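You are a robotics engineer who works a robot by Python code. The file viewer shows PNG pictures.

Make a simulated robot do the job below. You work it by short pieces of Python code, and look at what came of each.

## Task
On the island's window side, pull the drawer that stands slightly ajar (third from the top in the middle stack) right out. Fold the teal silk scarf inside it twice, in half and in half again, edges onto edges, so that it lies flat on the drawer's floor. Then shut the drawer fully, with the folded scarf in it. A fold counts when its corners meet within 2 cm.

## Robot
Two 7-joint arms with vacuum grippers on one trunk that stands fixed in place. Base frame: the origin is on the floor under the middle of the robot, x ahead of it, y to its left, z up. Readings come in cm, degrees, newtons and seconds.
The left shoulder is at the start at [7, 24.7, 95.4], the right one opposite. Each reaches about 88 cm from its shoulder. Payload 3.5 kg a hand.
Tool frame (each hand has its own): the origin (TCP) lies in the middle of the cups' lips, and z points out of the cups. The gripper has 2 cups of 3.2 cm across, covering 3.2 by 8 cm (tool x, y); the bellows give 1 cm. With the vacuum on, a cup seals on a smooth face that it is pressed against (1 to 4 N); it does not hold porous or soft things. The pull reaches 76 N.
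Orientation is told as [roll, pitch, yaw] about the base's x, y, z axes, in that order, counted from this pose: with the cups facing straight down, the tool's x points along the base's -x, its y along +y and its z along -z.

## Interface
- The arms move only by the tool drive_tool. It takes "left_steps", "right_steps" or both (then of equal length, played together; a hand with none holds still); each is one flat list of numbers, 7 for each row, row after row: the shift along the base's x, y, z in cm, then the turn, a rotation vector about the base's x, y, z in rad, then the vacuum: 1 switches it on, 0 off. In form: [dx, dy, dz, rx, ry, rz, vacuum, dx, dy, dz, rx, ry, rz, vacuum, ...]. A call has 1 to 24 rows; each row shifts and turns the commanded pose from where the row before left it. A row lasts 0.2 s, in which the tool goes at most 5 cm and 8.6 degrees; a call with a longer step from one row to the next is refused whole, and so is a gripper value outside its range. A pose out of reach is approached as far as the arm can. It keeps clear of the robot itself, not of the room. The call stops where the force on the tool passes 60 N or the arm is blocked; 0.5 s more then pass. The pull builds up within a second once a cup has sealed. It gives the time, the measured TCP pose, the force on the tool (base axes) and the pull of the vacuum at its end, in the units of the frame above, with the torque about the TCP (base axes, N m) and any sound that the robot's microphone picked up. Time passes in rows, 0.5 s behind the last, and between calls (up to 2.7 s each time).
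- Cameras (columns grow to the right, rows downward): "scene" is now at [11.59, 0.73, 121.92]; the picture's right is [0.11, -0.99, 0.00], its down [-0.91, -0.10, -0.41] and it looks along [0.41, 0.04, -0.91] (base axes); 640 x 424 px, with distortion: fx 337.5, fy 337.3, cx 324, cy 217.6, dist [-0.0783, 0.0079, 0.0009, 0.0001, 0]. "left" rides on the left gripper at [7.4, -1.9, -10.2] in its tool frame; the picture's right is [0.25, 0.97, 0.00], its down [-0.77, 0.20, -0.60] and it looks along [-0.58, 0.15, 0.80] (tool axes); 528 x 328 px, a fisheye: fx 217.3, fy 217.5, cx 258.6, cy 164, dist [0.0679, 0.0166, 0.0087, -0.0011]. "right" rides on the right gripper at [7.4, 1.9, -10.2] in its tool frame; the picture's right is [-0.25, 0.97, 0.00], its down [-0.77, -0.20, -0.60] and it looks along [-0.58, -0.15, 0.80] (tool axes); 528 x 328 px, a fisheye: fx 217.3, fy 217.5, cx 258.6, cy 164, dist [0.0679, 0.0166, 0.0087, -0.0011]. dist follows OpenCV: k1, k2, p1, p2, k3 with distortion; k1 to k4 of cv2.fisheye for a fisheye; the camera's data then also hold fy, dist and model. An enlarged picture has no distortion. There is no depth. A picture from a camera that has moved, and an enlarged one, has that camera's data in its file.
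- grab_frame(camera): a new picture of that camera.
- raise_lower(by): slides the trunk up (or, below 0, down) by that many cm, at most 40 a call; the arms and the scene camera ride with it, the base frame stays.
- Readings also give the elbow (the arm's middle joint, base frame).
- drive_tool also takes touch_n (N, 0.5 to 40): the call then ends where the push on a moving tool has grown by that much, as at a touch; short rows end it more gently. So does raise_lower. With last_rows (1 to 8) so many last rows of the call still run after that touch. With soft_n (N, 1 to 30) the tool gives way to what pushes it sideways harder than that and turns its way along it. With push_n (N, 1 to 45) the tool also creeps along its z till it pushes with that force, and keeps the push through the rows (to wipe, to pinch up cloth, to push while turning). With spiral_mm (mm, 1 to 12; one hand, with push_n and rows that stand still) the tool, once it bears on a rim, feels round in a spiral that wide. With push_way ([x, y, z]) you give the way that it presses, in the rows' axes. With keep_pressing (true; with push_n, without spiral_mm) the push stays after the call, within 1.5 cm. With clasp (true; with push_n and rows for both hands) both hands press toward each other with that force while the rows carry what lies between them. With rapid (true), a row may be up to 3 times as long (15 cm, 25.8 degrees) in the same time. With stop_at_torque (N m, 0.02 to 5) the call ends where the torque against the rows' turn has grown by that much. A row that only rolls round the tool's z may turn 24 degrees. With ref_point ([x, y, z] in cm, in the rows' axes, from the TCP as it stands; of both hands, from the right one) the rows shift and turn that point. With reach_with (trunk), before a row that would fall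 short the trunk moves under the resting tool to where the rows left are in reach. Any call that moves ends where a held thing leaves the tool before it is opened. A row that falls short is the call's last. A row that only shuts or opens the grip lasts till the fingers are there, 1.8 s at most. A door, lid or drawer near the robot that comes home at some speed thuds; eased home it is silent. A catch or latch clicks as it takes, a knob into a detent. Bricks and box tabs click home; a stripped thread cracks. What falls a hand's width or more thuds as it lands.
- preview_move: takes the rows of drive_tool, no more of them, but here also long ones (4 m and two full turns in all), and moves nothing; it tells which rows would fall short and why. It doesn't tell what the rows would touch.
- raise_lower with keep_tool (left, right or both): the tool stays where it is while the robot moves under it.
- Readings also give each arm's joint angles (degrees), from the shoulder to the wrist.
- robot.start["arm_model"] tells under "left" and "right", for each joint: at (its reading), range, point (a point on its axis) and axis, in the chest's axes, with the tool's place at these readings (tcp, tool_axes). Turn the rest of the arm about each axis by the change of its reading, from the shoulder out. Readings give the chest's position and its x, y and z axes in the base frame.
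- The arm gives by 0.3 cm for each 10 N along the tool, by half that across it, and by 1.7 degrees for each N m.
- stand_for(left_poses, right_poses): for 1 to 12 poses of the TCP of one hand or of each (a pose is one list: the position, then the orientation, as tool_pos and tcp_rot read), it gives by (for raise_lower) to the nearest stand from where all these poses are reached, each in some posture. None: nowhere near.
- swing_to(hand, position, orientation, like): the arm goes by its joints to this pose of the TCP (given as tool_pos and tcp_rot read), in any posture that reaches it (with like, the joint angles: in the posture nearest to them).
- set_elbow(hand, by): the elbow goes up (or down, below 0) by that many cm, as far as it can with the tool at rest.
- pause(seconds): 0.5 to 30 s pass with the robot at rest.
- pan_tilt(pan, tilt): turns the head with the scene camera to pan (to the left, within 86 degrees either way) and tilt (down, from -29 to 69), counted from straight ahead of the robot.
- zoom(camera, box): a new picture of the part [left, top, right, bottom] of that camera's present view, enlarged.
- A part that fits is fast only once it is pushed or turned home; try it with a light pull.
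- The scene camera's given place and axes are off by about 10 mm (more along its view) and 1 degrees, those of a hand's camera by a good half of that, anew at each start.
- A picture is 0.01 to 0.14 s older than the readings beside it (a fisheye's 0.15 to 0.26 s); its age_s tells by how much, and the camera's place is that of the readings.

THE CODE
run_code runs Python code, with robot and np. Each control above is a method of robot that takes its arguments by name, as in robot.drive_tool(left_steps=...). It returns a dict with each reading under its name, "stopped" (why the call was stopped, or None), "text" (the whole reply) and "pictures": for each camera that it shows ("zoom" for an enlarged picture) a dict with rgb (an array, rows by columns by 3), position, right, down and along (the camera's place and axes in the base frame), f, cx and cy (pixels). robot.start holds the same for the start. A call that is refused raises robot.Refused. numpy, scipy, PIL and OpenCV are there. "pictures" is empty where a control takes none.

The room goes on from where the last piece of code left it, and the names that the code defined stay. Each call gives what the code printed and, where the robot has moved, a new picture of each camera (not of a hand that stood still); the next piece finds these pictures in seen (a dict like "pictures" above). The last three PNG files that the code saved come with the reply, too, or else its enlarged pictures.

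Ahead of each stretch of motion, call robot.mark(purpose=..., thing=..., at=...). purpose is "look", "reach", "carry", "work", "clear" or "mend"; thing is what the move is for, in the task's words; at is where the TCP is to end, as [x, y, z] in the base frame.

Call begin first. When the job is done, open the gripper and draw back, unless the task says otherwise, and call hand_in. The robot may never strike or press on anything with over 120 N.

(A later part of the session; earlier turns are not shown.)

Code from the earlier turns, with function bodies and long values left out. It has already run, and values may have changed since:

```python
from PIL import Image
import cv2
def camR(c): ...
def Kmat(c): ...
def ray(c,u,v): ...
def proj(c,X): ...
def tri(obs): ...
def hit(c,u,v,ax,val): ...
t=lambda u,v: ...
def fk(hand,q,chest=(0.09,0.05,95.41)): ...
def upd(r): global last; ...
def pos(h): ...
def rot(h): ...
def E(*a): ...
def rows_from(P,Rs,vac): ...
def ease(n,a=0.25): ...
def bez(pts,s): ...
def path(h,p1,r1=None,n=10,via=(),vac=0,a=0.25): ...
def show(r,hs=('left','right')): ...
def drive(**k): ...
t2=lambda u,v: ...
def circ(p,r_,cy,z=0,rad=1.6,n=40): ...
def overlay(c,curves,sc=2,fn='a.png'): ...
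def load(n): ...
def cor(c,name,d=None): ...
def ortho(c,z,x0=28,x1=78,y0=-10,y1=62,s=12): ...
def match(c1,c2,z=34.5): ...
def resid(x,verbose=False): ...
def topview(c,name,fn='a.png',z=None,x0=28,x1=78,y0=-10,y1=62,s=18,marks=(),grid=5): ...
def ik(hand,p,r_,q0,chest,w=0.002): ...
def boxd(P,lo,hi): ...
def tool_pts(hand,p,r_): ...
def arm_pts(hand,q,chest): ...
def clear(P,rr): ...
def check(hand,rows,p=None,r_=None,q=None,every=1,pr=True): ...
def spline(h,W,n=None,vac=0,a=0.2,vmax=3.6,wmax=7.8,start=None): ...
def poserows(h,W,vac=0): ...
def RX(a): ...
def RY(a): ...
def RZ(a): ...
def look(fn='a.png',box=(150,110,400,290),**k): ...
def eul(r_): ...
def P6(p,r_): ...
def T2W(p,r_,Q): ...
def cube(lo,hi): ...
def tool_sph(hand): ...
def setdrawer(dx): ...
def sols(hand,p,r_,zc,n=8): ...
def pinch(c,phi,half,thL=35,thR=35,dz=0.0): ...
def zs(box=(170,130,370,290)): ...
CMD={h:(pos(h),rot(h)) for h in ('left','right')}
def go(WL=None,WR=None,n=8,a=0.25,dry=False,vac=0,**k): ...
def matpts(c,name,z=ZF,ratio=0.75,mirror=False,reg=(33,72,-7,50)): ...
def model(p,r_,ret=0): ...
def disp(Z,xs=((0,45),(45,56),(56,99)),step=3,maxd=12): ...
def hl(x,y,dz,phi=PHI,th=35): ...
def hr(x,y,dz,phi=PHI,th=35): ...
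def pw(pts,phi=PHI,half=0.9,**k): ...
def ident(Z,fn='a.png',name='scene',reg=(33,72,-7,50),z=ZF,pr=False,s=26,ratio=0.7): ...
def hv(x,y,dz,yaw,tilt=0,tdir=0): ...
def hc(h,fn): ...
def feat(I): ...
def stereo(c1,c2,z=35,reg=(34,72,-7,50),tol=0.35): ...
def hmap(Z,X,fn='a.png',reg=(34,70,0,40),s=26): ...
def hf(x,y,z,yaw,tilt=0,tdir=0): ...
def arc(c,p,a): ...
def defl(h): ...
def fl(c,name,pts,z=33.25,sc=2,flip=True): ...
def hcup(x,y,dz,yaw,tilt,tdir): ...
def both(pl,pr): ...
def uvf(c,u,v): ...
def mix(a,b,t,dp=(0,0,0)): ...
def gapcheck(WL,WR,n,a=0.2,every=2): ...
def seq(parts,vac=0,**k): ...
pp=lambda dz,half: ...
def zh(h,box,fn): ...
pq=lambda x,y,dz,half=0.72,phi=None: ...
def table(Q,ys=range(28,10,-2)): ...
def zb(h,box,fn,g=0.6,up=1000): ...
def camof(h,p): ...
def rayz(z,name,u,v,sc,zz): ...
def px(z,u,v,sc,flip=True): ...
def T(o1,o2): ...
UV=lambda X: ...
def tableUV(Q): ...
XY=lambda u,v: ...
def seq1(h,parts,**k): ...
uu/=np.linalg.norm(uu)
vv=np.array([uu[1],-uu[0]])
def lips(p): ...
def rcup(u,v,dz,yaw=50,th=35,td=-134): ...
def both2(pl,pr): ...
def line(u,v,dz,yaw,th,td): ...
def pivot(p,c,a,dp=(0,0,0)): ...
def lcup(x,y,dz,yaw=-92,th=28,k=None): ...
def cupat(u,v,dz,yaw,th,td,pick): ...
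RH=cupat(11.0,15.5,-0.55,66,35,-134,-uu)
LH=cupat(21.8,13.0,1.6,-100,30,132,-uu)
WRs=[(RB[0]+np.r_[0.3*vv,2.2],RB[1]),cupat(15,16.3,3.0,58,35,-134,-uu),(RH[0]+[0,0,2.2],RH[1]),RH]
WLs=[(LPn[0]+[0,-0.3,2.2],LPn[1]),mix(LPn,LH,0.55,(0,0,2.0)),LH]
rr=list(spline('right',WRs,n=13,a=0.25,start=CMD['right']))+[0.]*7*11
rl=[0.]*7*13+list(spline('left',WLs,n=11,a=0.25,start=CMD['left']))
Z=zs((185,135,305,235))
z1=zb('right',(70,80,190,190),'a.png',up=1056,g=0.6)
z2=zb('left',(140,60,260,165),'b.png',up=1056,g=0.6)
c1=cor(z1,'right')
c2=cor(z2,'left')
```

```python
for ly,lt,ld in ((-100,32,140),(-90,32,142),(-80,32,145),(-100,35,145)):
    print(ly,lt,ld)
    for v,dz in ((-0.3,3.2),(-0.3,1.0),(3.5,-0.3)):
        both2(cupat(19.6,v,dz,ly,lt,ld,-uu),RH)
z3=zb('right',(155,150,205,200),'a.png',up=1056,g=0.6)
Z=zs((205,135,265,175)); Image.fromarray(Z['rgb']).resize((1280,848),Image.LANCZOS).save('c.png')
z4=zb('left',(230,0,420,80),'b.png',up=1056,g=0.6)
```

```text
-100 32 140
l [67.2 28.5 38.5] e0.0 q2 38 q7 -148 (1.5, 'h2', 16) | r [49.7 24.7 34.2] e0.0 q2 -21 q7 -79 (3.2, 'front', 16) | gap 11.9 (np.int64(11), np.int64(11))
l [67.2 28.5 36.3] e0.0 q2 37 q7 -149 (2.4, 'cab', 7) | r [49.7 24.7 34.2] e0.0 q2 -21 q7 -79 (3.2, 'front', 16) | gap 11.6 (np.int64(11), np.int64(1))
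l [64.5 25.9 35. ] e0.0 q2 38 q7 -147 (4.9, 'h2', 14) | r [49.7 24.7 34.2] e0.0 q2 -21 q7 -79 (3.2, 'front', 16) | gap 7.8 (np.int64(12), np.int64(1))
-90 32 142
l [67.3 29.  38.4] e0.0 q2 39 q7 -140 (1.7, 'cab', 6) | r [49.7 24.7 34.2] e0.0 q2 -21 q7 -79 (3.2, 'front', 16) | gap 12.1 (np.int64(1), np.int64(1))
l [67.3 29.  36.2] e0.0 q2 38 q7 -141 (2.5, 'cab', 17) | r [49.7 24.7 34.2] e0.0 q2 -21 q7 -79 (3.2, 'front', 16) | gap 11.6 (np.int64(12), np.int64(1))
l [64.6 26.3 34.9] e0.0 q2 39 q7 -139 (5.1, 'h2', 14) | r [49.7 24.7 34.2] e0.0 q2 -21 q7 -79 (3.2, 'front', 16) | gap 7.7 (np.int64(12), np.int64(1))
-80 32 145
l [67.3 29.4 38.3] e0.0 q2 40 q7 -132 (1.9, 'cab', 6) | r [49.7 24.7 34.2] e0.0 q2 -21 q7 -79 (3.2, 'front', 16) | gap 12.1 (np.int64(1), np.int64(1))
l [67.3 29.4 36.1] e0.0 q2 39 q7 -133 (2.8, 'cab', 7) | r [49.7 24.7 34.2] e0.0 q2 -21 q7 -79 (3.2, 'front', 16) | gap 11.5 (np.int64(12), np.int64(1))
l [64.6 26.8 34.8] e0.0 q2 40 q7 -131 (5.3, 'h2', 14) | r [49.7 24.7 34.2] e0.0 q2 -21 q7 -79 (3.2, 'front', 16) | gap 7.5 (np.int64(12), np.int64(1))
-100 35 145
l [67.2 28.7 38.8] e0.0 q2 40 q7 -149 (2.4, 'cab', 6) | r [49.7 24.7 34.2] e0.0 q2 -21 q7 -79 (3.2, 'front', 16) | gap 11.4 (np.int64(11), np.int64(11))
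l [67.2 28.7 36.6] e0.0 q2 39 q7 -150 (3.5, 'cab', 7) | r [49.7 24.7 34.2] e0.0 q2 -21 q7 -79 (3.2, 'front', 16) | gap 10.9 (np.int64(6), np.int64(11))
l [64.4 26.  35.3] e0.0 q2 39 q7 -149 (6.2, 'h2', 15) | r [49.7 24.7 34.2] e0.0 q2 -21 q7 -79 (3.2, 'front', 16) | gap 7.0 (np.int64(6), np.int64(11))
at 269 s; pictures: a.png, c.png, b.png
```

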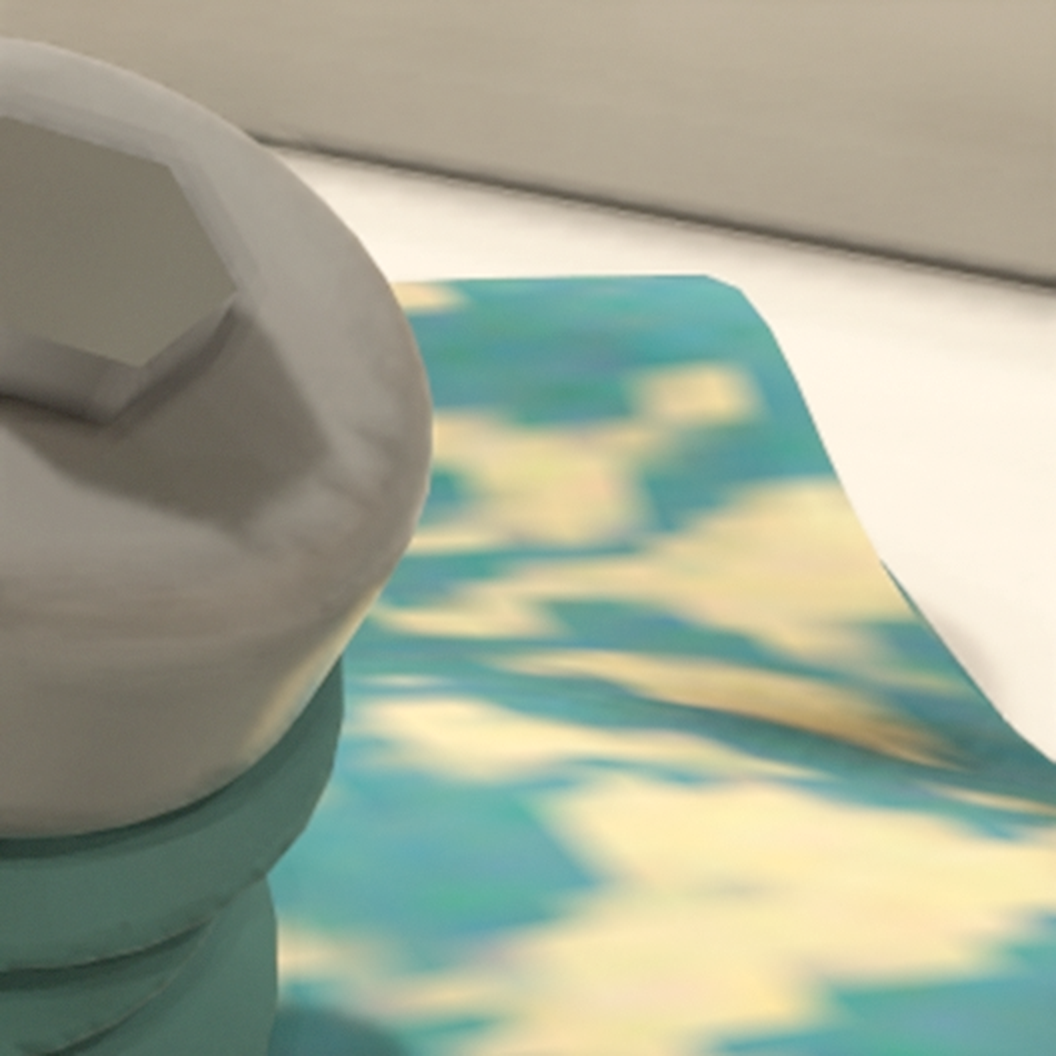

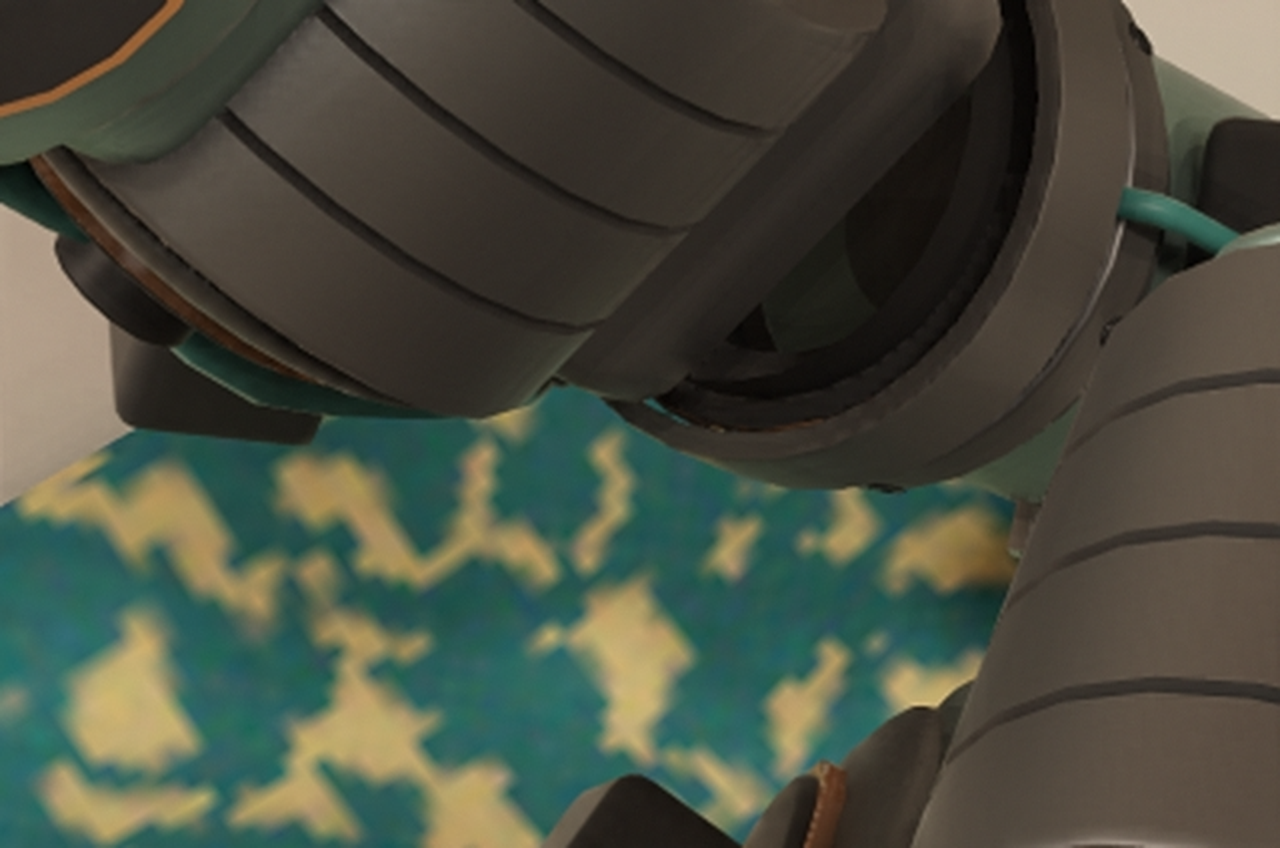

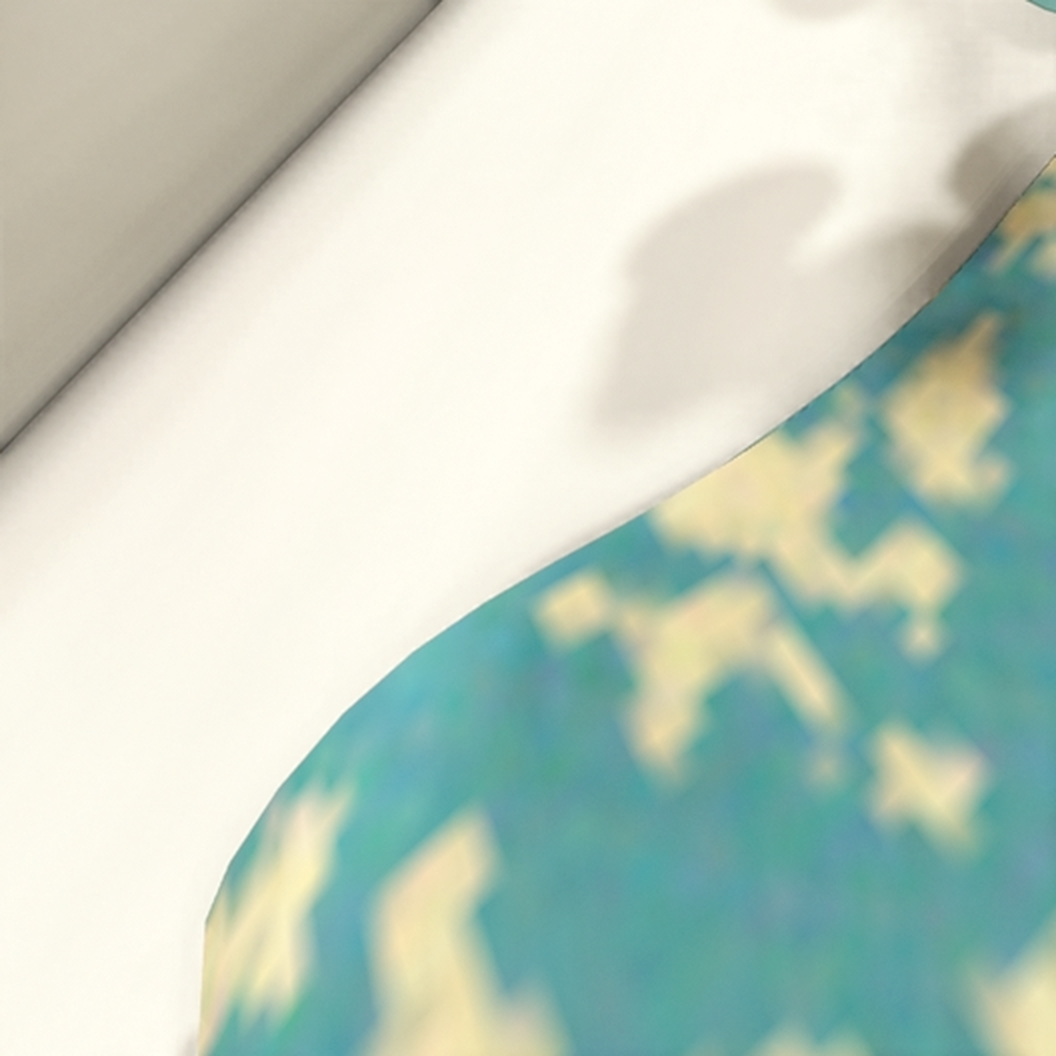

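```python
import inspect
z=zs((185,135,305,235)); Image.fromarray(z['rgb']).save('/tmp/a.png')
print(z['rgb'].shape)
g=robot.grab_frame(camera='left')['pictures']['left']; Image.fromarray(g['rgb'][::-1,::-1]).resize((1056,656),Image.LANCZOS).save('/tmp/b.png')
g2=robot.grab_frame(camera='right')['pictures']['right']; Image.fromarray(g2['rgb'][::-1,::-1]).resize((1056,656),Image.LANCZOS).save('/tmp/c.png')
```

```text
(422, 640, 3)
at 269 s; pictures: a.png, b.png, c.png
```

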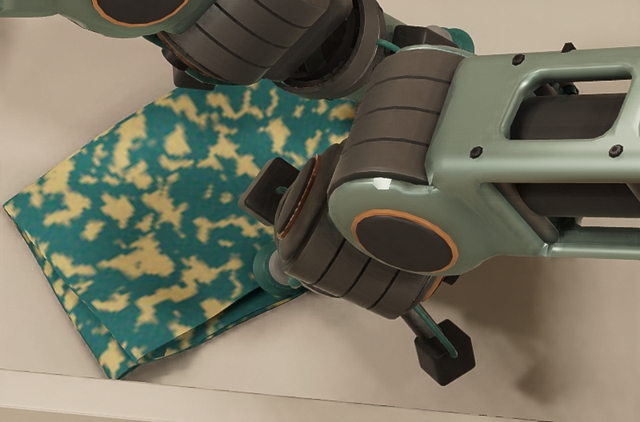

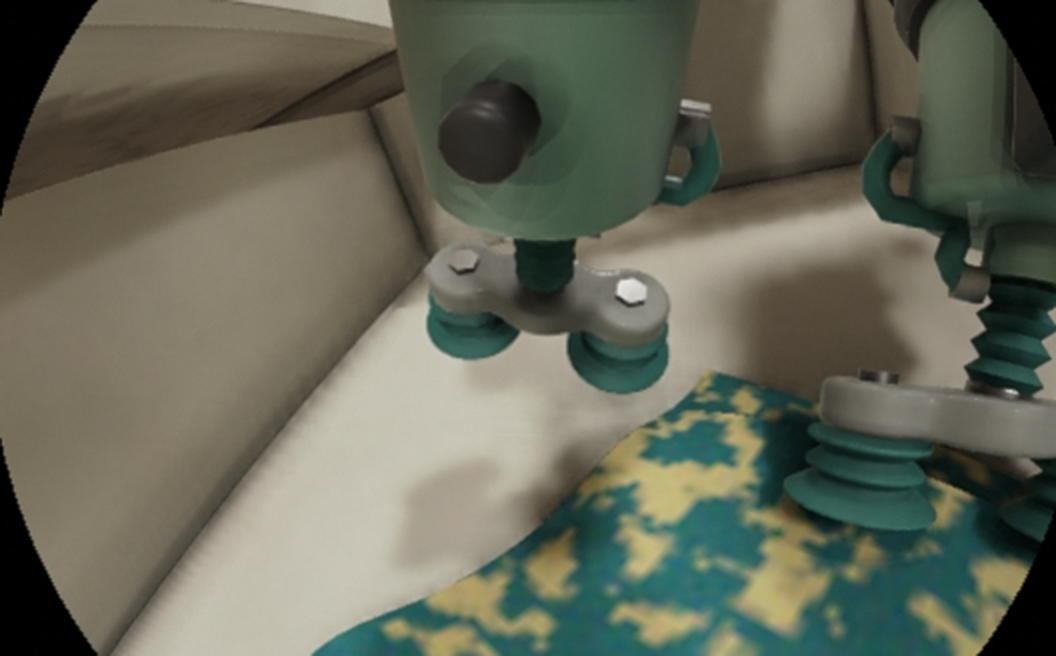

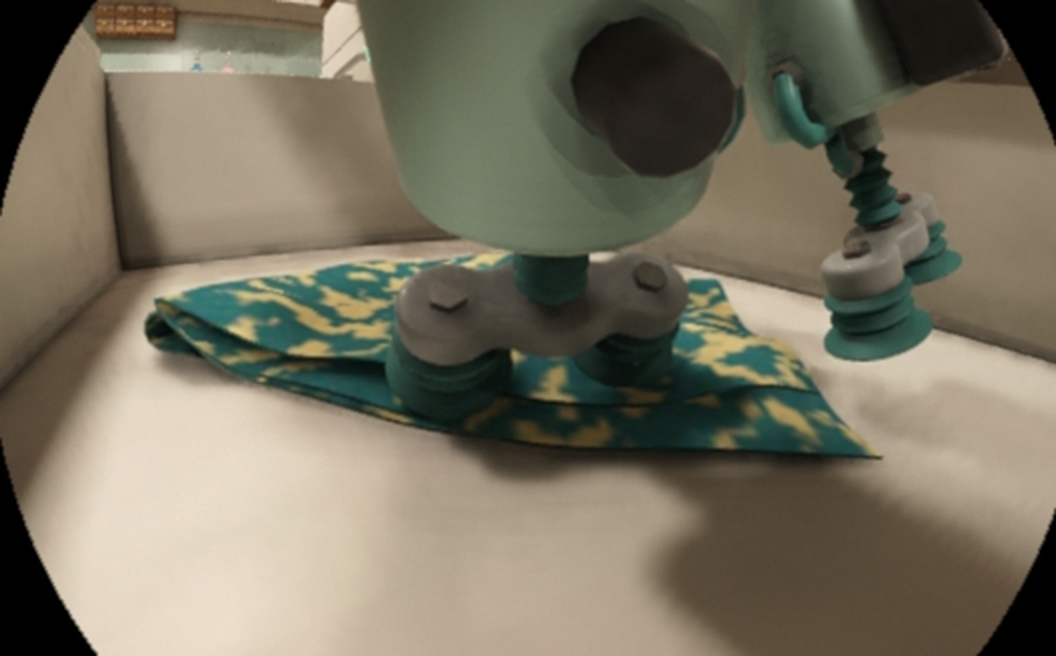

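```python
Lc=lambda v,dz,u=19.6:cupat(u,v,dz,-100,35,145,-uu)
W=[cupat(21.0,9.0,3.4,-100,32,138,-uu),Lc(2.0,3.9),Lc(-0.7,3.0),Lc(-0.8,1.6),Lc(-0.3,1.0),Lc(1.3,0.85)]
go(WL=W,n=16,dry=True)
zR0=zb('right',(60,70,190,150),'/tmp/a.png',0.7,1056)
```

```text
left
1 [59.22 17.71 36.85] err0.0 tool (7.5, 'h2', 8) arm (7.1, 'h2', 15) [  84.   36.   56.   90.   23.    7. -139.]
3 [59.98 18.85 37.69] err0.0 tool (6.9, 'h2', 8) arm (6.6, 'h2', 16) [  85.   37.   56.   90.   23.    7. -140.]
5 [61.47 21.06 38.73] err0.0 tool (5.8, 'h2', 8) arm (5.7, 'h2', 17) [  86.   39.   56.   89.   22.    6. -142.]
7 [63.11 23.66 39.19] err0.0 tool (5.0, 'h2', 8) arm (4.9, 'h2', 17) [  87.   41.   55.   87.   20.    5. -145.]
9 [64.85 26.25 39.44] err0.0 tool (3.9, 'h2', 8) arm (3.8, 'h2', 17) [  87.   42.   55.   83.   18.    3. -148.]
11 [67.12 28.65 38.97] err0.0 tool (2.4, 'cab', 6) arm (2.5, 'h2', 17) [  85.   41.   55.   76.   17.   -3. -149.]
13 [67.25 28.75 36.61] err0.0 tool (3.4, 'cab', 7) arm (3.6, 'cab', 17) [  82.   39.   55.   72.   15.   -3. -150.]
15 [66.19 27.73 36.42] err0.0 tool (4.5, 'cab', 7) arm (4.5, 'h2', 15) [  82.   40.   55.   75.   15.   -1. -150.]
16 [66.02 27.57 36.42] err0.0 tool (4.7, 'cab', 7) arm (4.6, 'h2', 15) [  82.   40.   55.   76.   15.   -0. -150.]
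every row is in reach
at 269 s; pictures: scene, a.png
```

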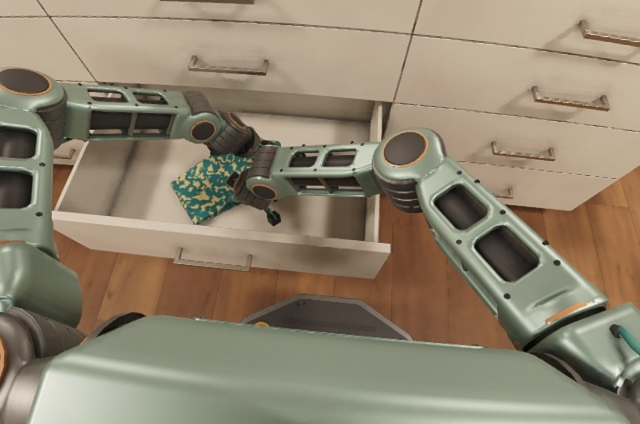

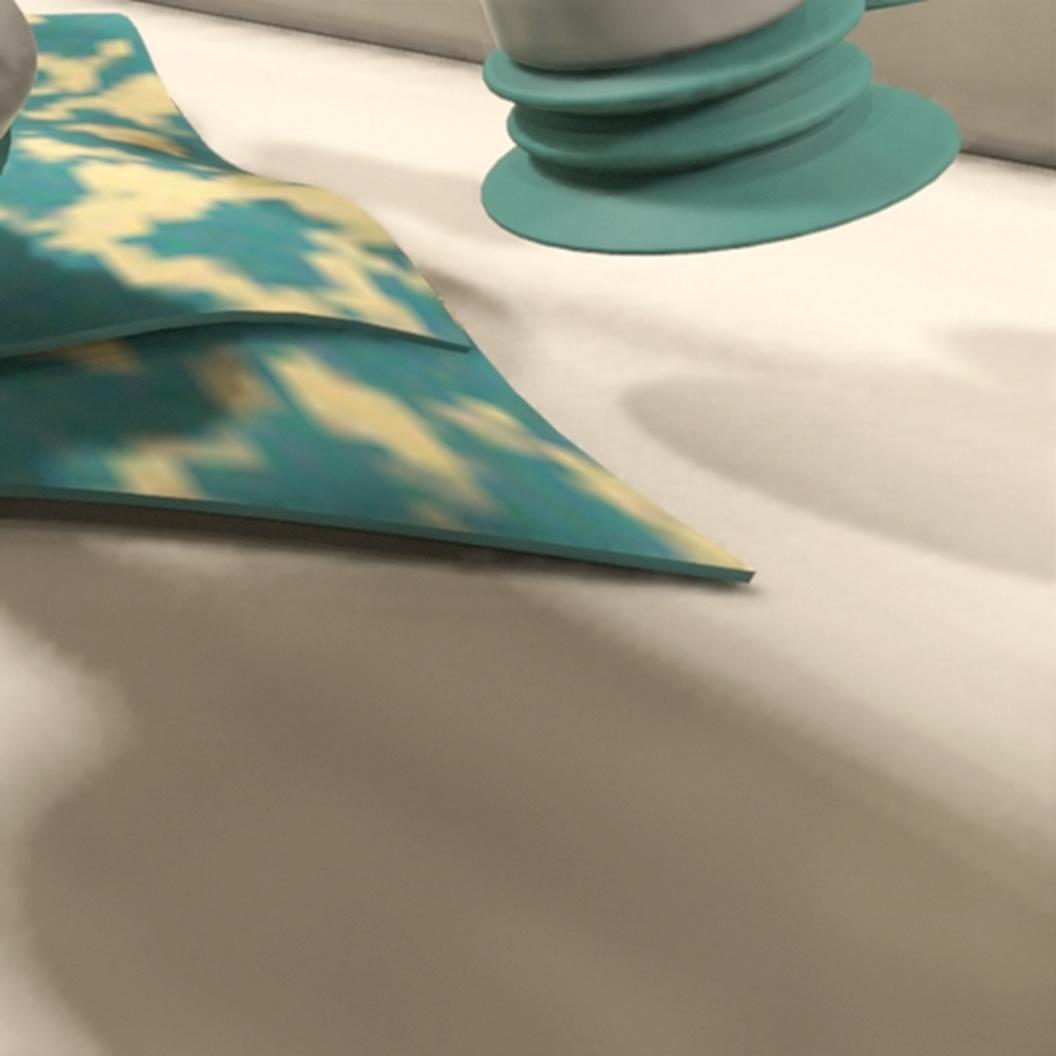

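```python
W=[cupat(21.0,9.0,3.4,-100,32,138,-uu),Lc(2.0,3.8),Lc(-0.6,3.0),Lc(-0.8,1.7),Lc(-0.5,1.15)]
robot.mark(purpose='reach',thing='teal silk scarf',at=[float(x) for x in W[-1][0]])
r=go(WL=W,n=14)
zR=zb('right',(70,90,210,230),'/tmp/a.png',0.7,1056)
g=hc('left','/tmp/b.png')
```

```text
t 272.3 stopped None chest [0.04, 0.06, 80.4] []
  left [67.12, 28.82, 36.45] [32.3, -14.3, -104.1] F [-0.5, 0.0, 0.3] T [-0.01, 0.02, 0.0] pull 0.1 q [81.7, 39.0, 55.4, 71.5, 15.0, -3.9, -150.5] el [35.87, 44.92, 74.52]
at 272 s; pictures: scene, left, a.png, b.png
```

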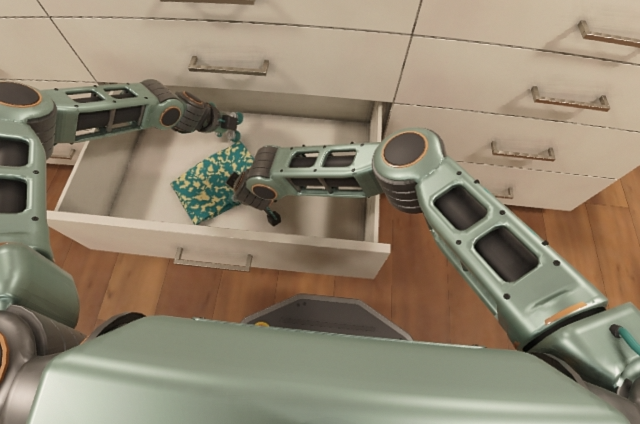

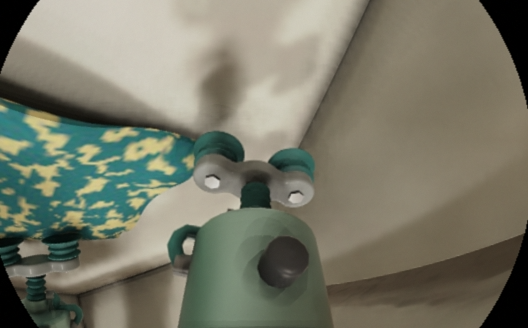

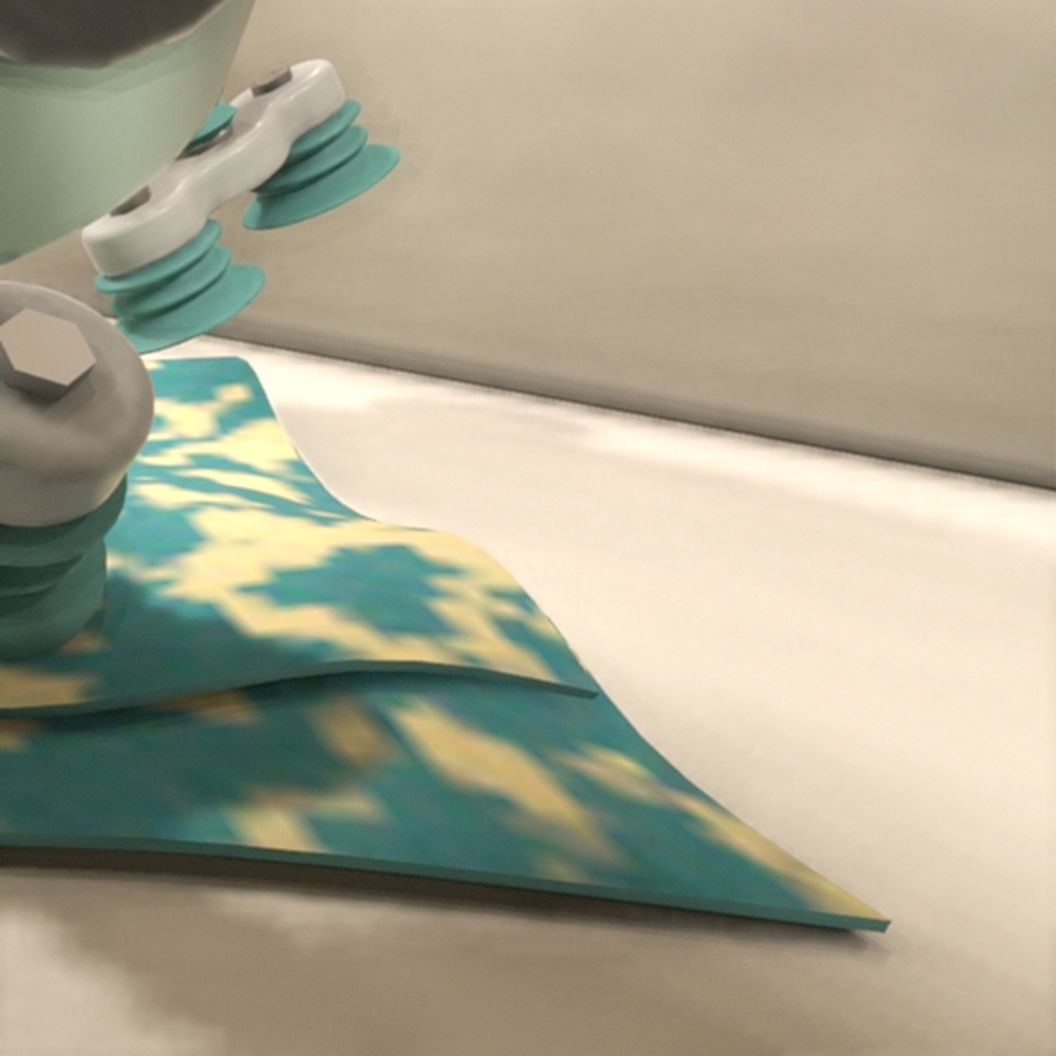

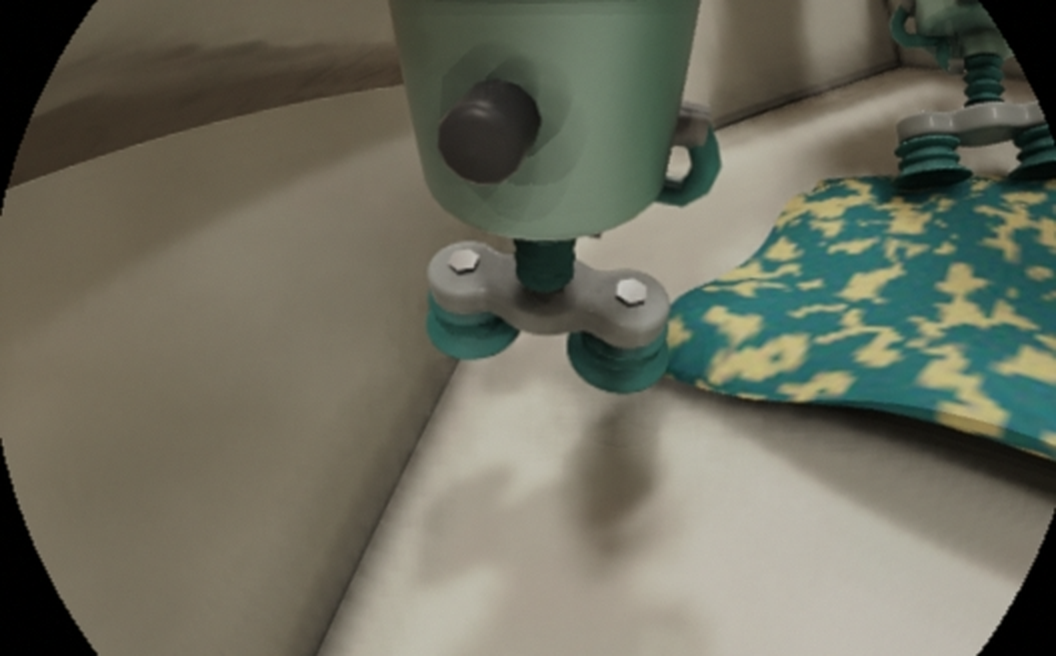

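```python
z=zs((195,110,275,190)); Image.fromarray(z['rgb']).resize((960,960),Image.LANCZOS).save('/tmp/a.png'); print(z['rgb'].shape)
zL=zb('left',(110,80,250,220),'/tmp/b.png',0.7,1056)
```

```text
(422, 640, 3)
at 272 s; pictures: a.png, b.png
```

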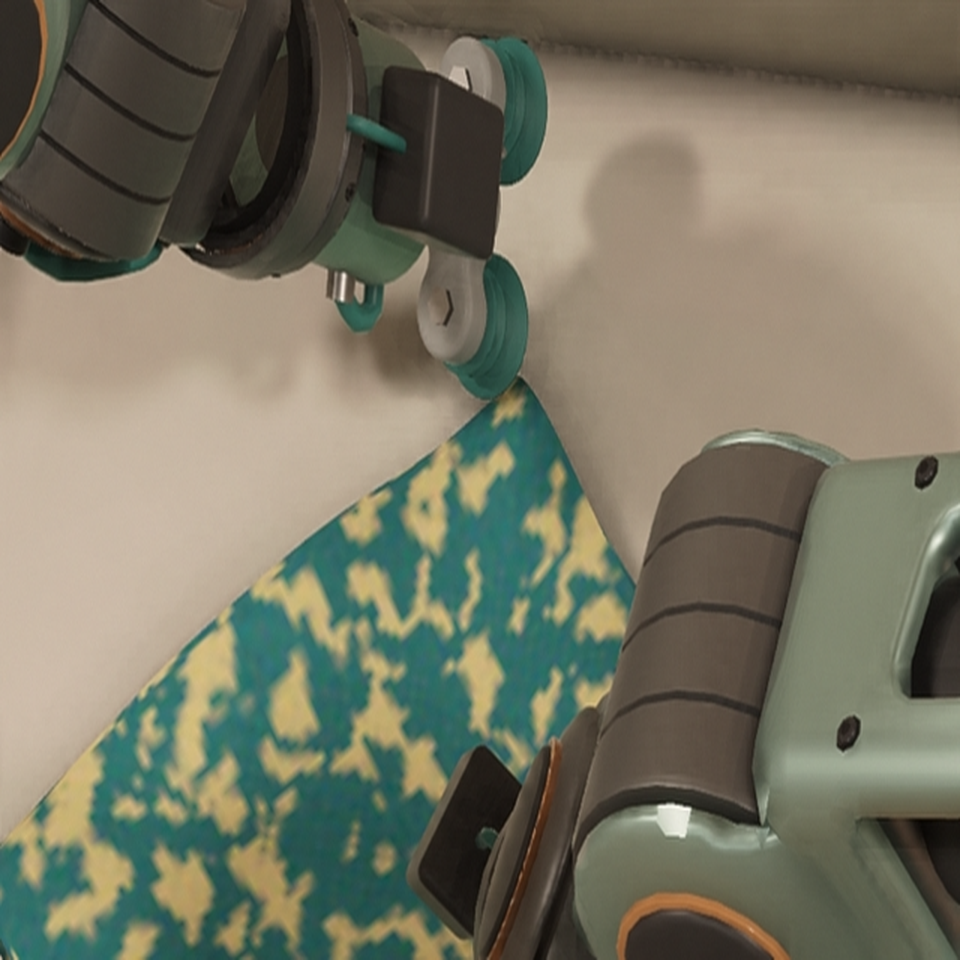

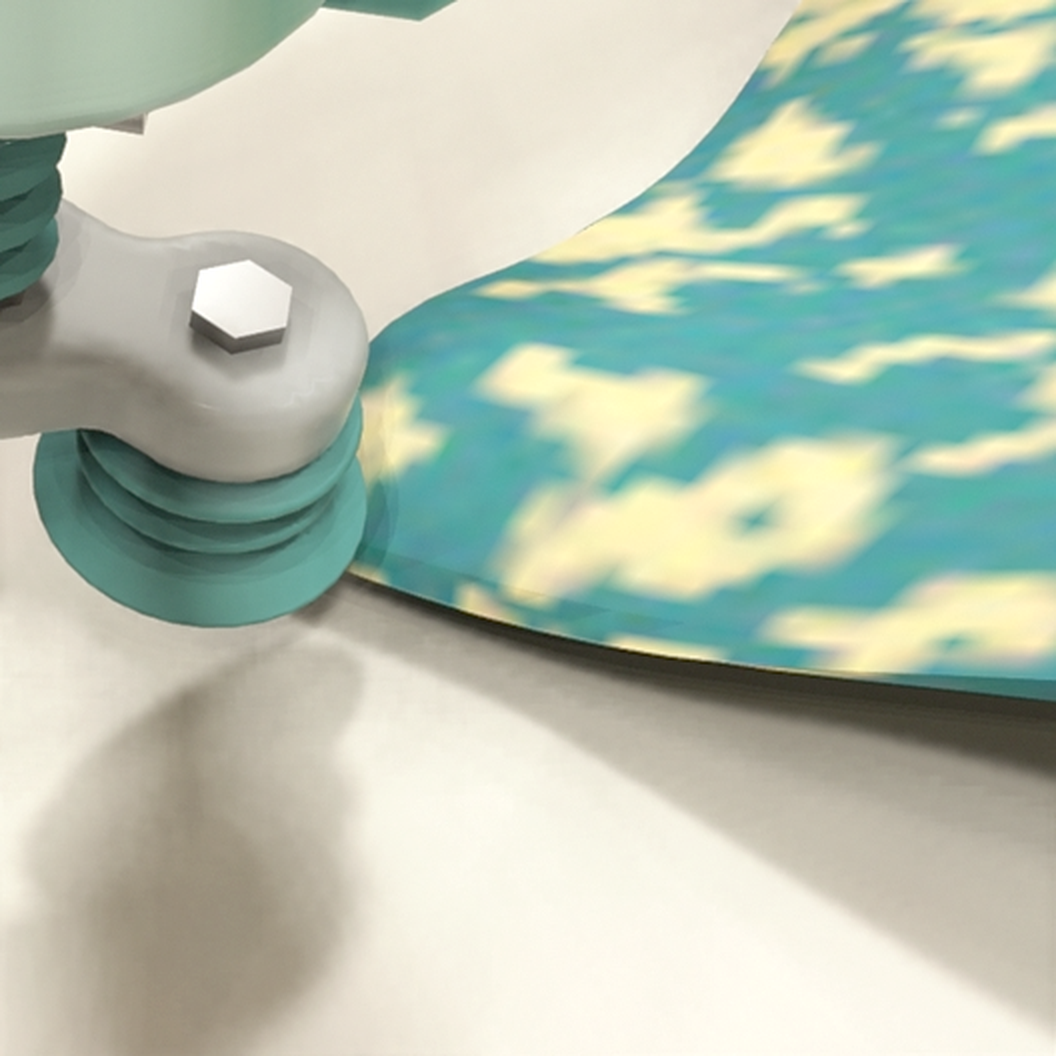

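```python
W=[Lc(0.3,0.95),Lc(1.6,0.85)]
robot.mark(purpose='work',thing='teal silk scarf',at=[float(x) for x in W[-1][0]])
r=go(WL=W,n=6)
zR1=zb('right',(70,90,210,230),'/tmp/a.png',0.7,1056)
zL1=zb('left',(110,80,250,220),'/tmp/b.png',0.7,1056)
```

```text
t 273.7 stopped None chest [0.04, 0.06, 80.4] []
  left [65.74, 27.43, 36.32] [32.3, -14.2, -104.0] F [0.3, 0.1, -0.1] T [0.01, 0.01, -0.02] pull 0.0 q [82.1, 39.7, 54.9, 76.0, 14.7, -0.1, -149.5] el [35.64, 45.06, 74.57]
at 274 s; pictures: scene, left, a.png, b.png
```

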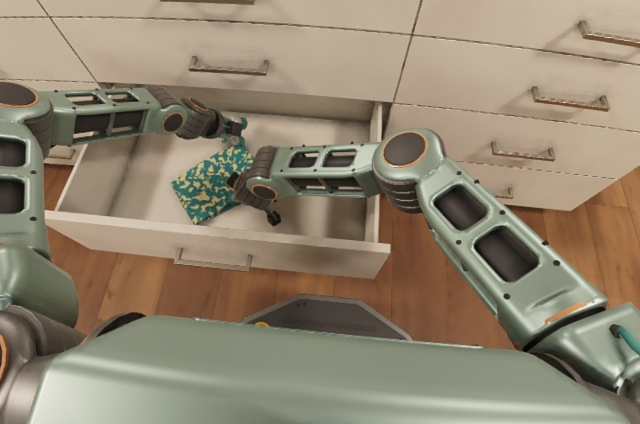

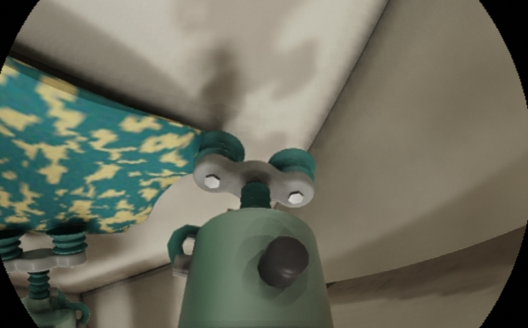

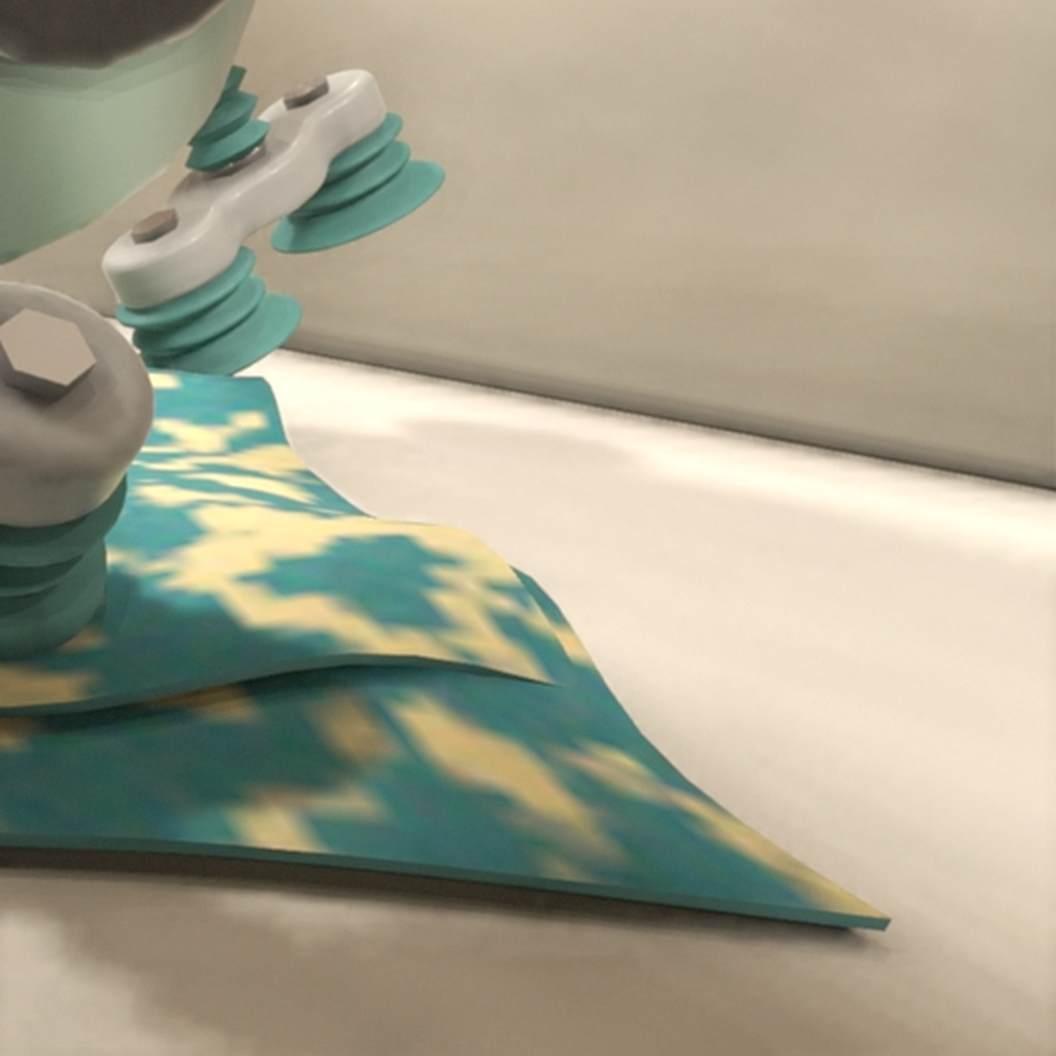

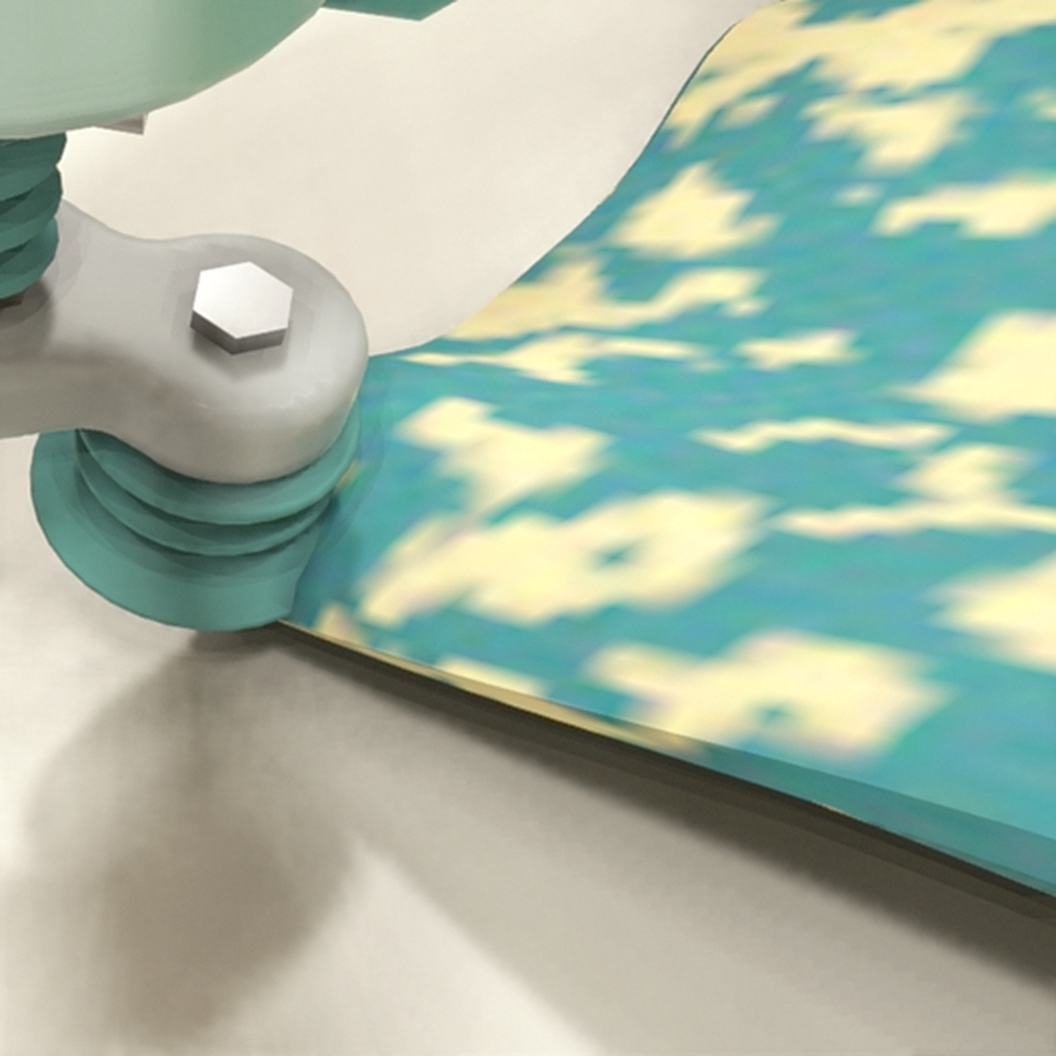

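```python
z1=zs((195,110,275,190)); Image.fromarray(z1['rgb']).resize((1280,844),Image.LANCZOS).save('/tmp/a.png')
a0=cv2.cvtColor(z['rgb'],cv2.COLOR_RGB2GRAY); a1=cv2.cvtColor(z1['rgb'],cv2.COLOR_RGB2GRAY)
c0=cor(z,'scene'); c1=cor(z1,'scene')
pts=[];
for u in (20,18,15,12,9,6,3):
    row=[]
    for v in (1.5,3,5,7,9,11):
        X=np.r_[XY(u,v),34.3]; d=X-np.array(c0['position']); p=np.array([d@c0['right'],d@c0['down']])/(d@c0['along'])*c0['f']+[c0['cx'],c0['cy']]
        p0=np.float32([[p]]); 
        if not(15<p[0]<625 and 15<p[1]<407): row.append('     .     '); continue
        p1,st,er=cv2.calcOpticalFlowPyrLK(a0,a1,p0,None,winSize=(25,25),maxLevel=2)
        D=hit(c1,*p1[0,0],2,34.3)-X
        row.append('%5.1f,%4.1f%s'%(D[:2]@uu,D[:2]@vv,'?' if er[0,0]>12 else ' '))
    print(u,' '.join(row))
g2=hc('right','/tmp/b.png')
```

```text
20   0.1, 1.1?   0.1, 0.9    0.1, 0.6    0.0, 0.3   -0.1, 0.0   -0.0,-0.0 
18   0.2, 0.8    0.1, 0.9    0.0, 0.5    0.0, 0.3    0.0, 0.0    0.0,-0.0 
15   0.3, 0.3    0.1, 0.3    0.1, 0.2    0.0, 0.1    0.0, 0.0    0.0,-0.0 
12   0.1, 0.3    0.0, 0.2   -0.0, 0.2   -0.1, 0.1   -0.0,-0.0    0.0,-0.0 
9   0.1, 0.2    0.0, 0.1   -0.0, 0.1   -0.0, 0.1   -0.0, 0.1       .     
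6   0.0, 0.1    0.0, 0.1   -0.0, 0.1       .           .           .     
3   0.0, 0.0    0.0, 0.1       .           .           .           .
at 274 s; pictures: a.png, b.png
```

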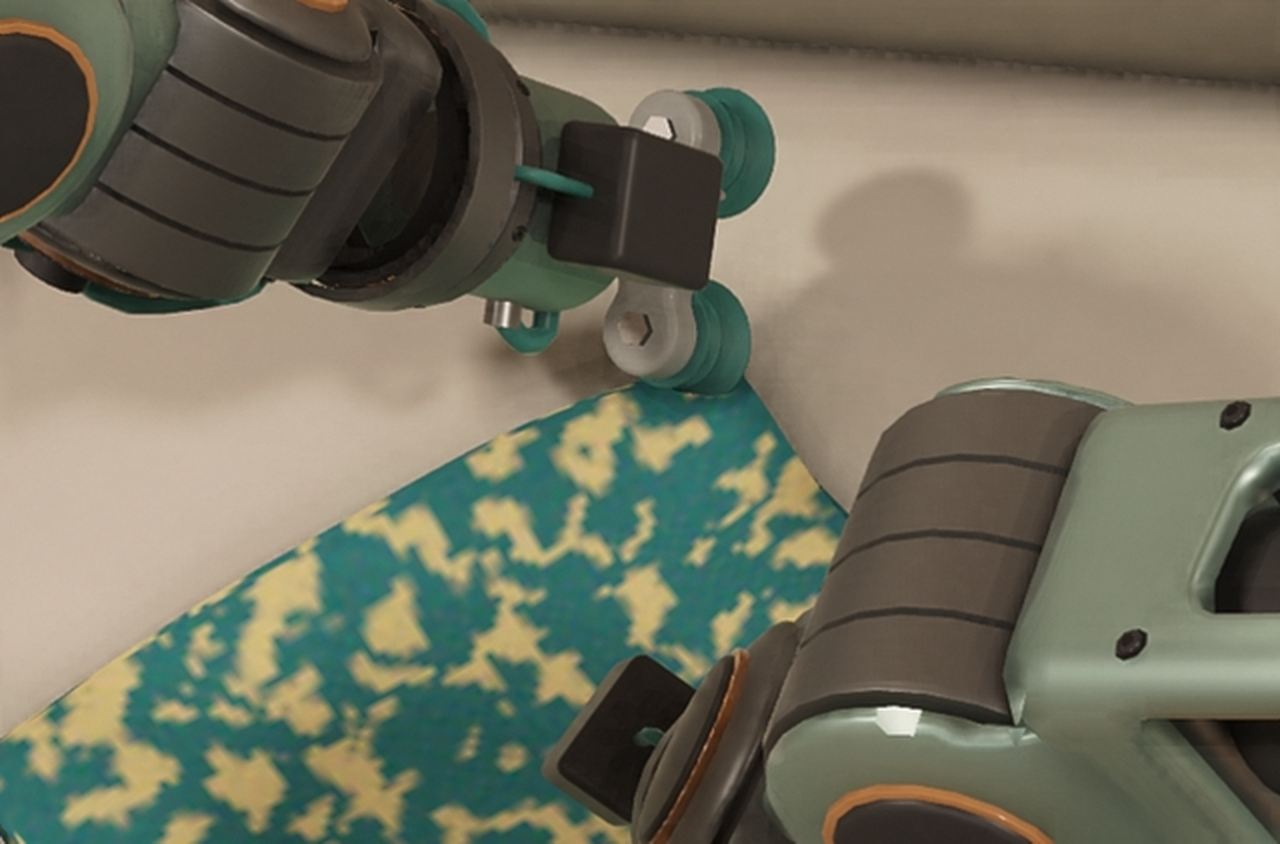

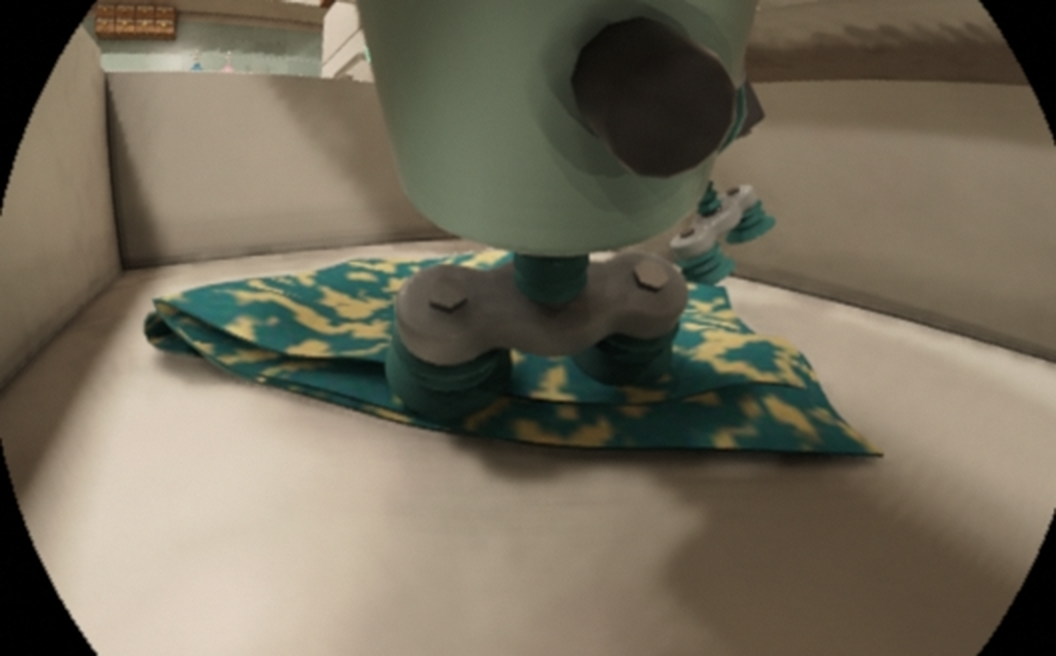

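```python
def flow(za,zb_,us=(20,18,15,12,9,6,3),vs=(1.5,3,5,7,9,11,13),zz=34.3):
    a0=cv2.cvtColor(za['rgb'],cv2.COLOR_RGB2GRAY); a1=cv2.cvtColor(zb_['rgb'],cv2.COLOR_RGB2GRAY)
    c0=cor(za,'scene'); c1=cor(zb_,'scene'); print('u\\v',vs)
    for u in us:
        row=[]
        for v in vs:
            X=np.r_[XY(u,v),zz]; d=X-np.array(c0['position']); p=np.array([d@c0['right'],d@c0['down']])/(d@c0['along'])*c0['f']+[c0['cx'],c0['cy']]
            if not(15<p[0]<625 and 15<p[1]<407): row.append('     .     '); continue
            p1,st,er=cv2.calcOpticalFlowPyrLK(a0,a1,np.float32([[p]]),None,winSize=(25,25),maxLevel=2)
            D=hit(c1,*p1[0,0],2,zz)-X
            row.append('%5.1f,%4.1f%s'%(D[:2]@uu,D[:2]@vv,'?' if er[0,0]>12 else ' '))
        print(u,' '.join(row))
W=[Lc(2.6,0.65,19.7),Lc(3.5,0.3,19.8)]
robot.mark(purpose='work',thing='teal silk scarf',at=[float(x) for x in W[-1][0]])
r=go(WL=W,n=6)
zR2=zb('right',(70,90,210,230),'/tmp/a.png',0.7,1056)
zL2=zb('left',(110,80,250,220),'/tmp/b.png',0.7,1056)
z2=zs((195,110,275,190)); Image.fromarray(z2['rgb']).resize((1280,844),Image.LANCZOS).save('/tmp/c.png'); flow(z1,z2)
```

```text
t 275.3 stopped None chest [0.04, 0.06, 80.4] []
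  left [64.33, 25.95, 35.92] [32.3, -14.2, -104.0] F [0.2, 0.3, -0.4] T [-0.02, 0.0, -0.02] pull 0.1 q [81.9, 39.7, 54.5, 79.4, 14.2, 3.2, -148.7] el [35.89, 45.68, 74.87]
u\v (1.5, 3, 5, 7, 9, 11, 13)
20  -1.3,-0.5?  -1.2, 0.2?  -0.1, 0.3?  -0.0, 0.3   -0.0,-0.0    0.0, 0.0   -0.0,-0.0 
18  -0.7, 0.6?  -0.1, 0.3?  -0.0, 0.2    0.0, 0.2    0.1,-0.1   -0.0,-0.0    0.0, 0.0 
15  -0.0, 0.0    0.0, 0.1    0.1,-0.0    0.1, 0.0    0.0,-0.0    0.0,-0.0   -0.0, 0.0 
12   0.1,-0.0    0.1, 0.0    0.1,-0.0    0.0, 0.0    0.0,-0.0   -0.0,-0.0       .     
9   0.0,-0.0    0.1,-0.0    0.0,-0.0    0.0, 0.0    0.0, 0.0       .           .     
6   0.0,-0.0    0.0,-0.0    0.0,-0.0       .           .           .           .     
3   0.0,-0.0    0.0,-0.0       .           .           .           .           .
at 275 s; pictures: scene, left, a.png, b.png, c.png
```

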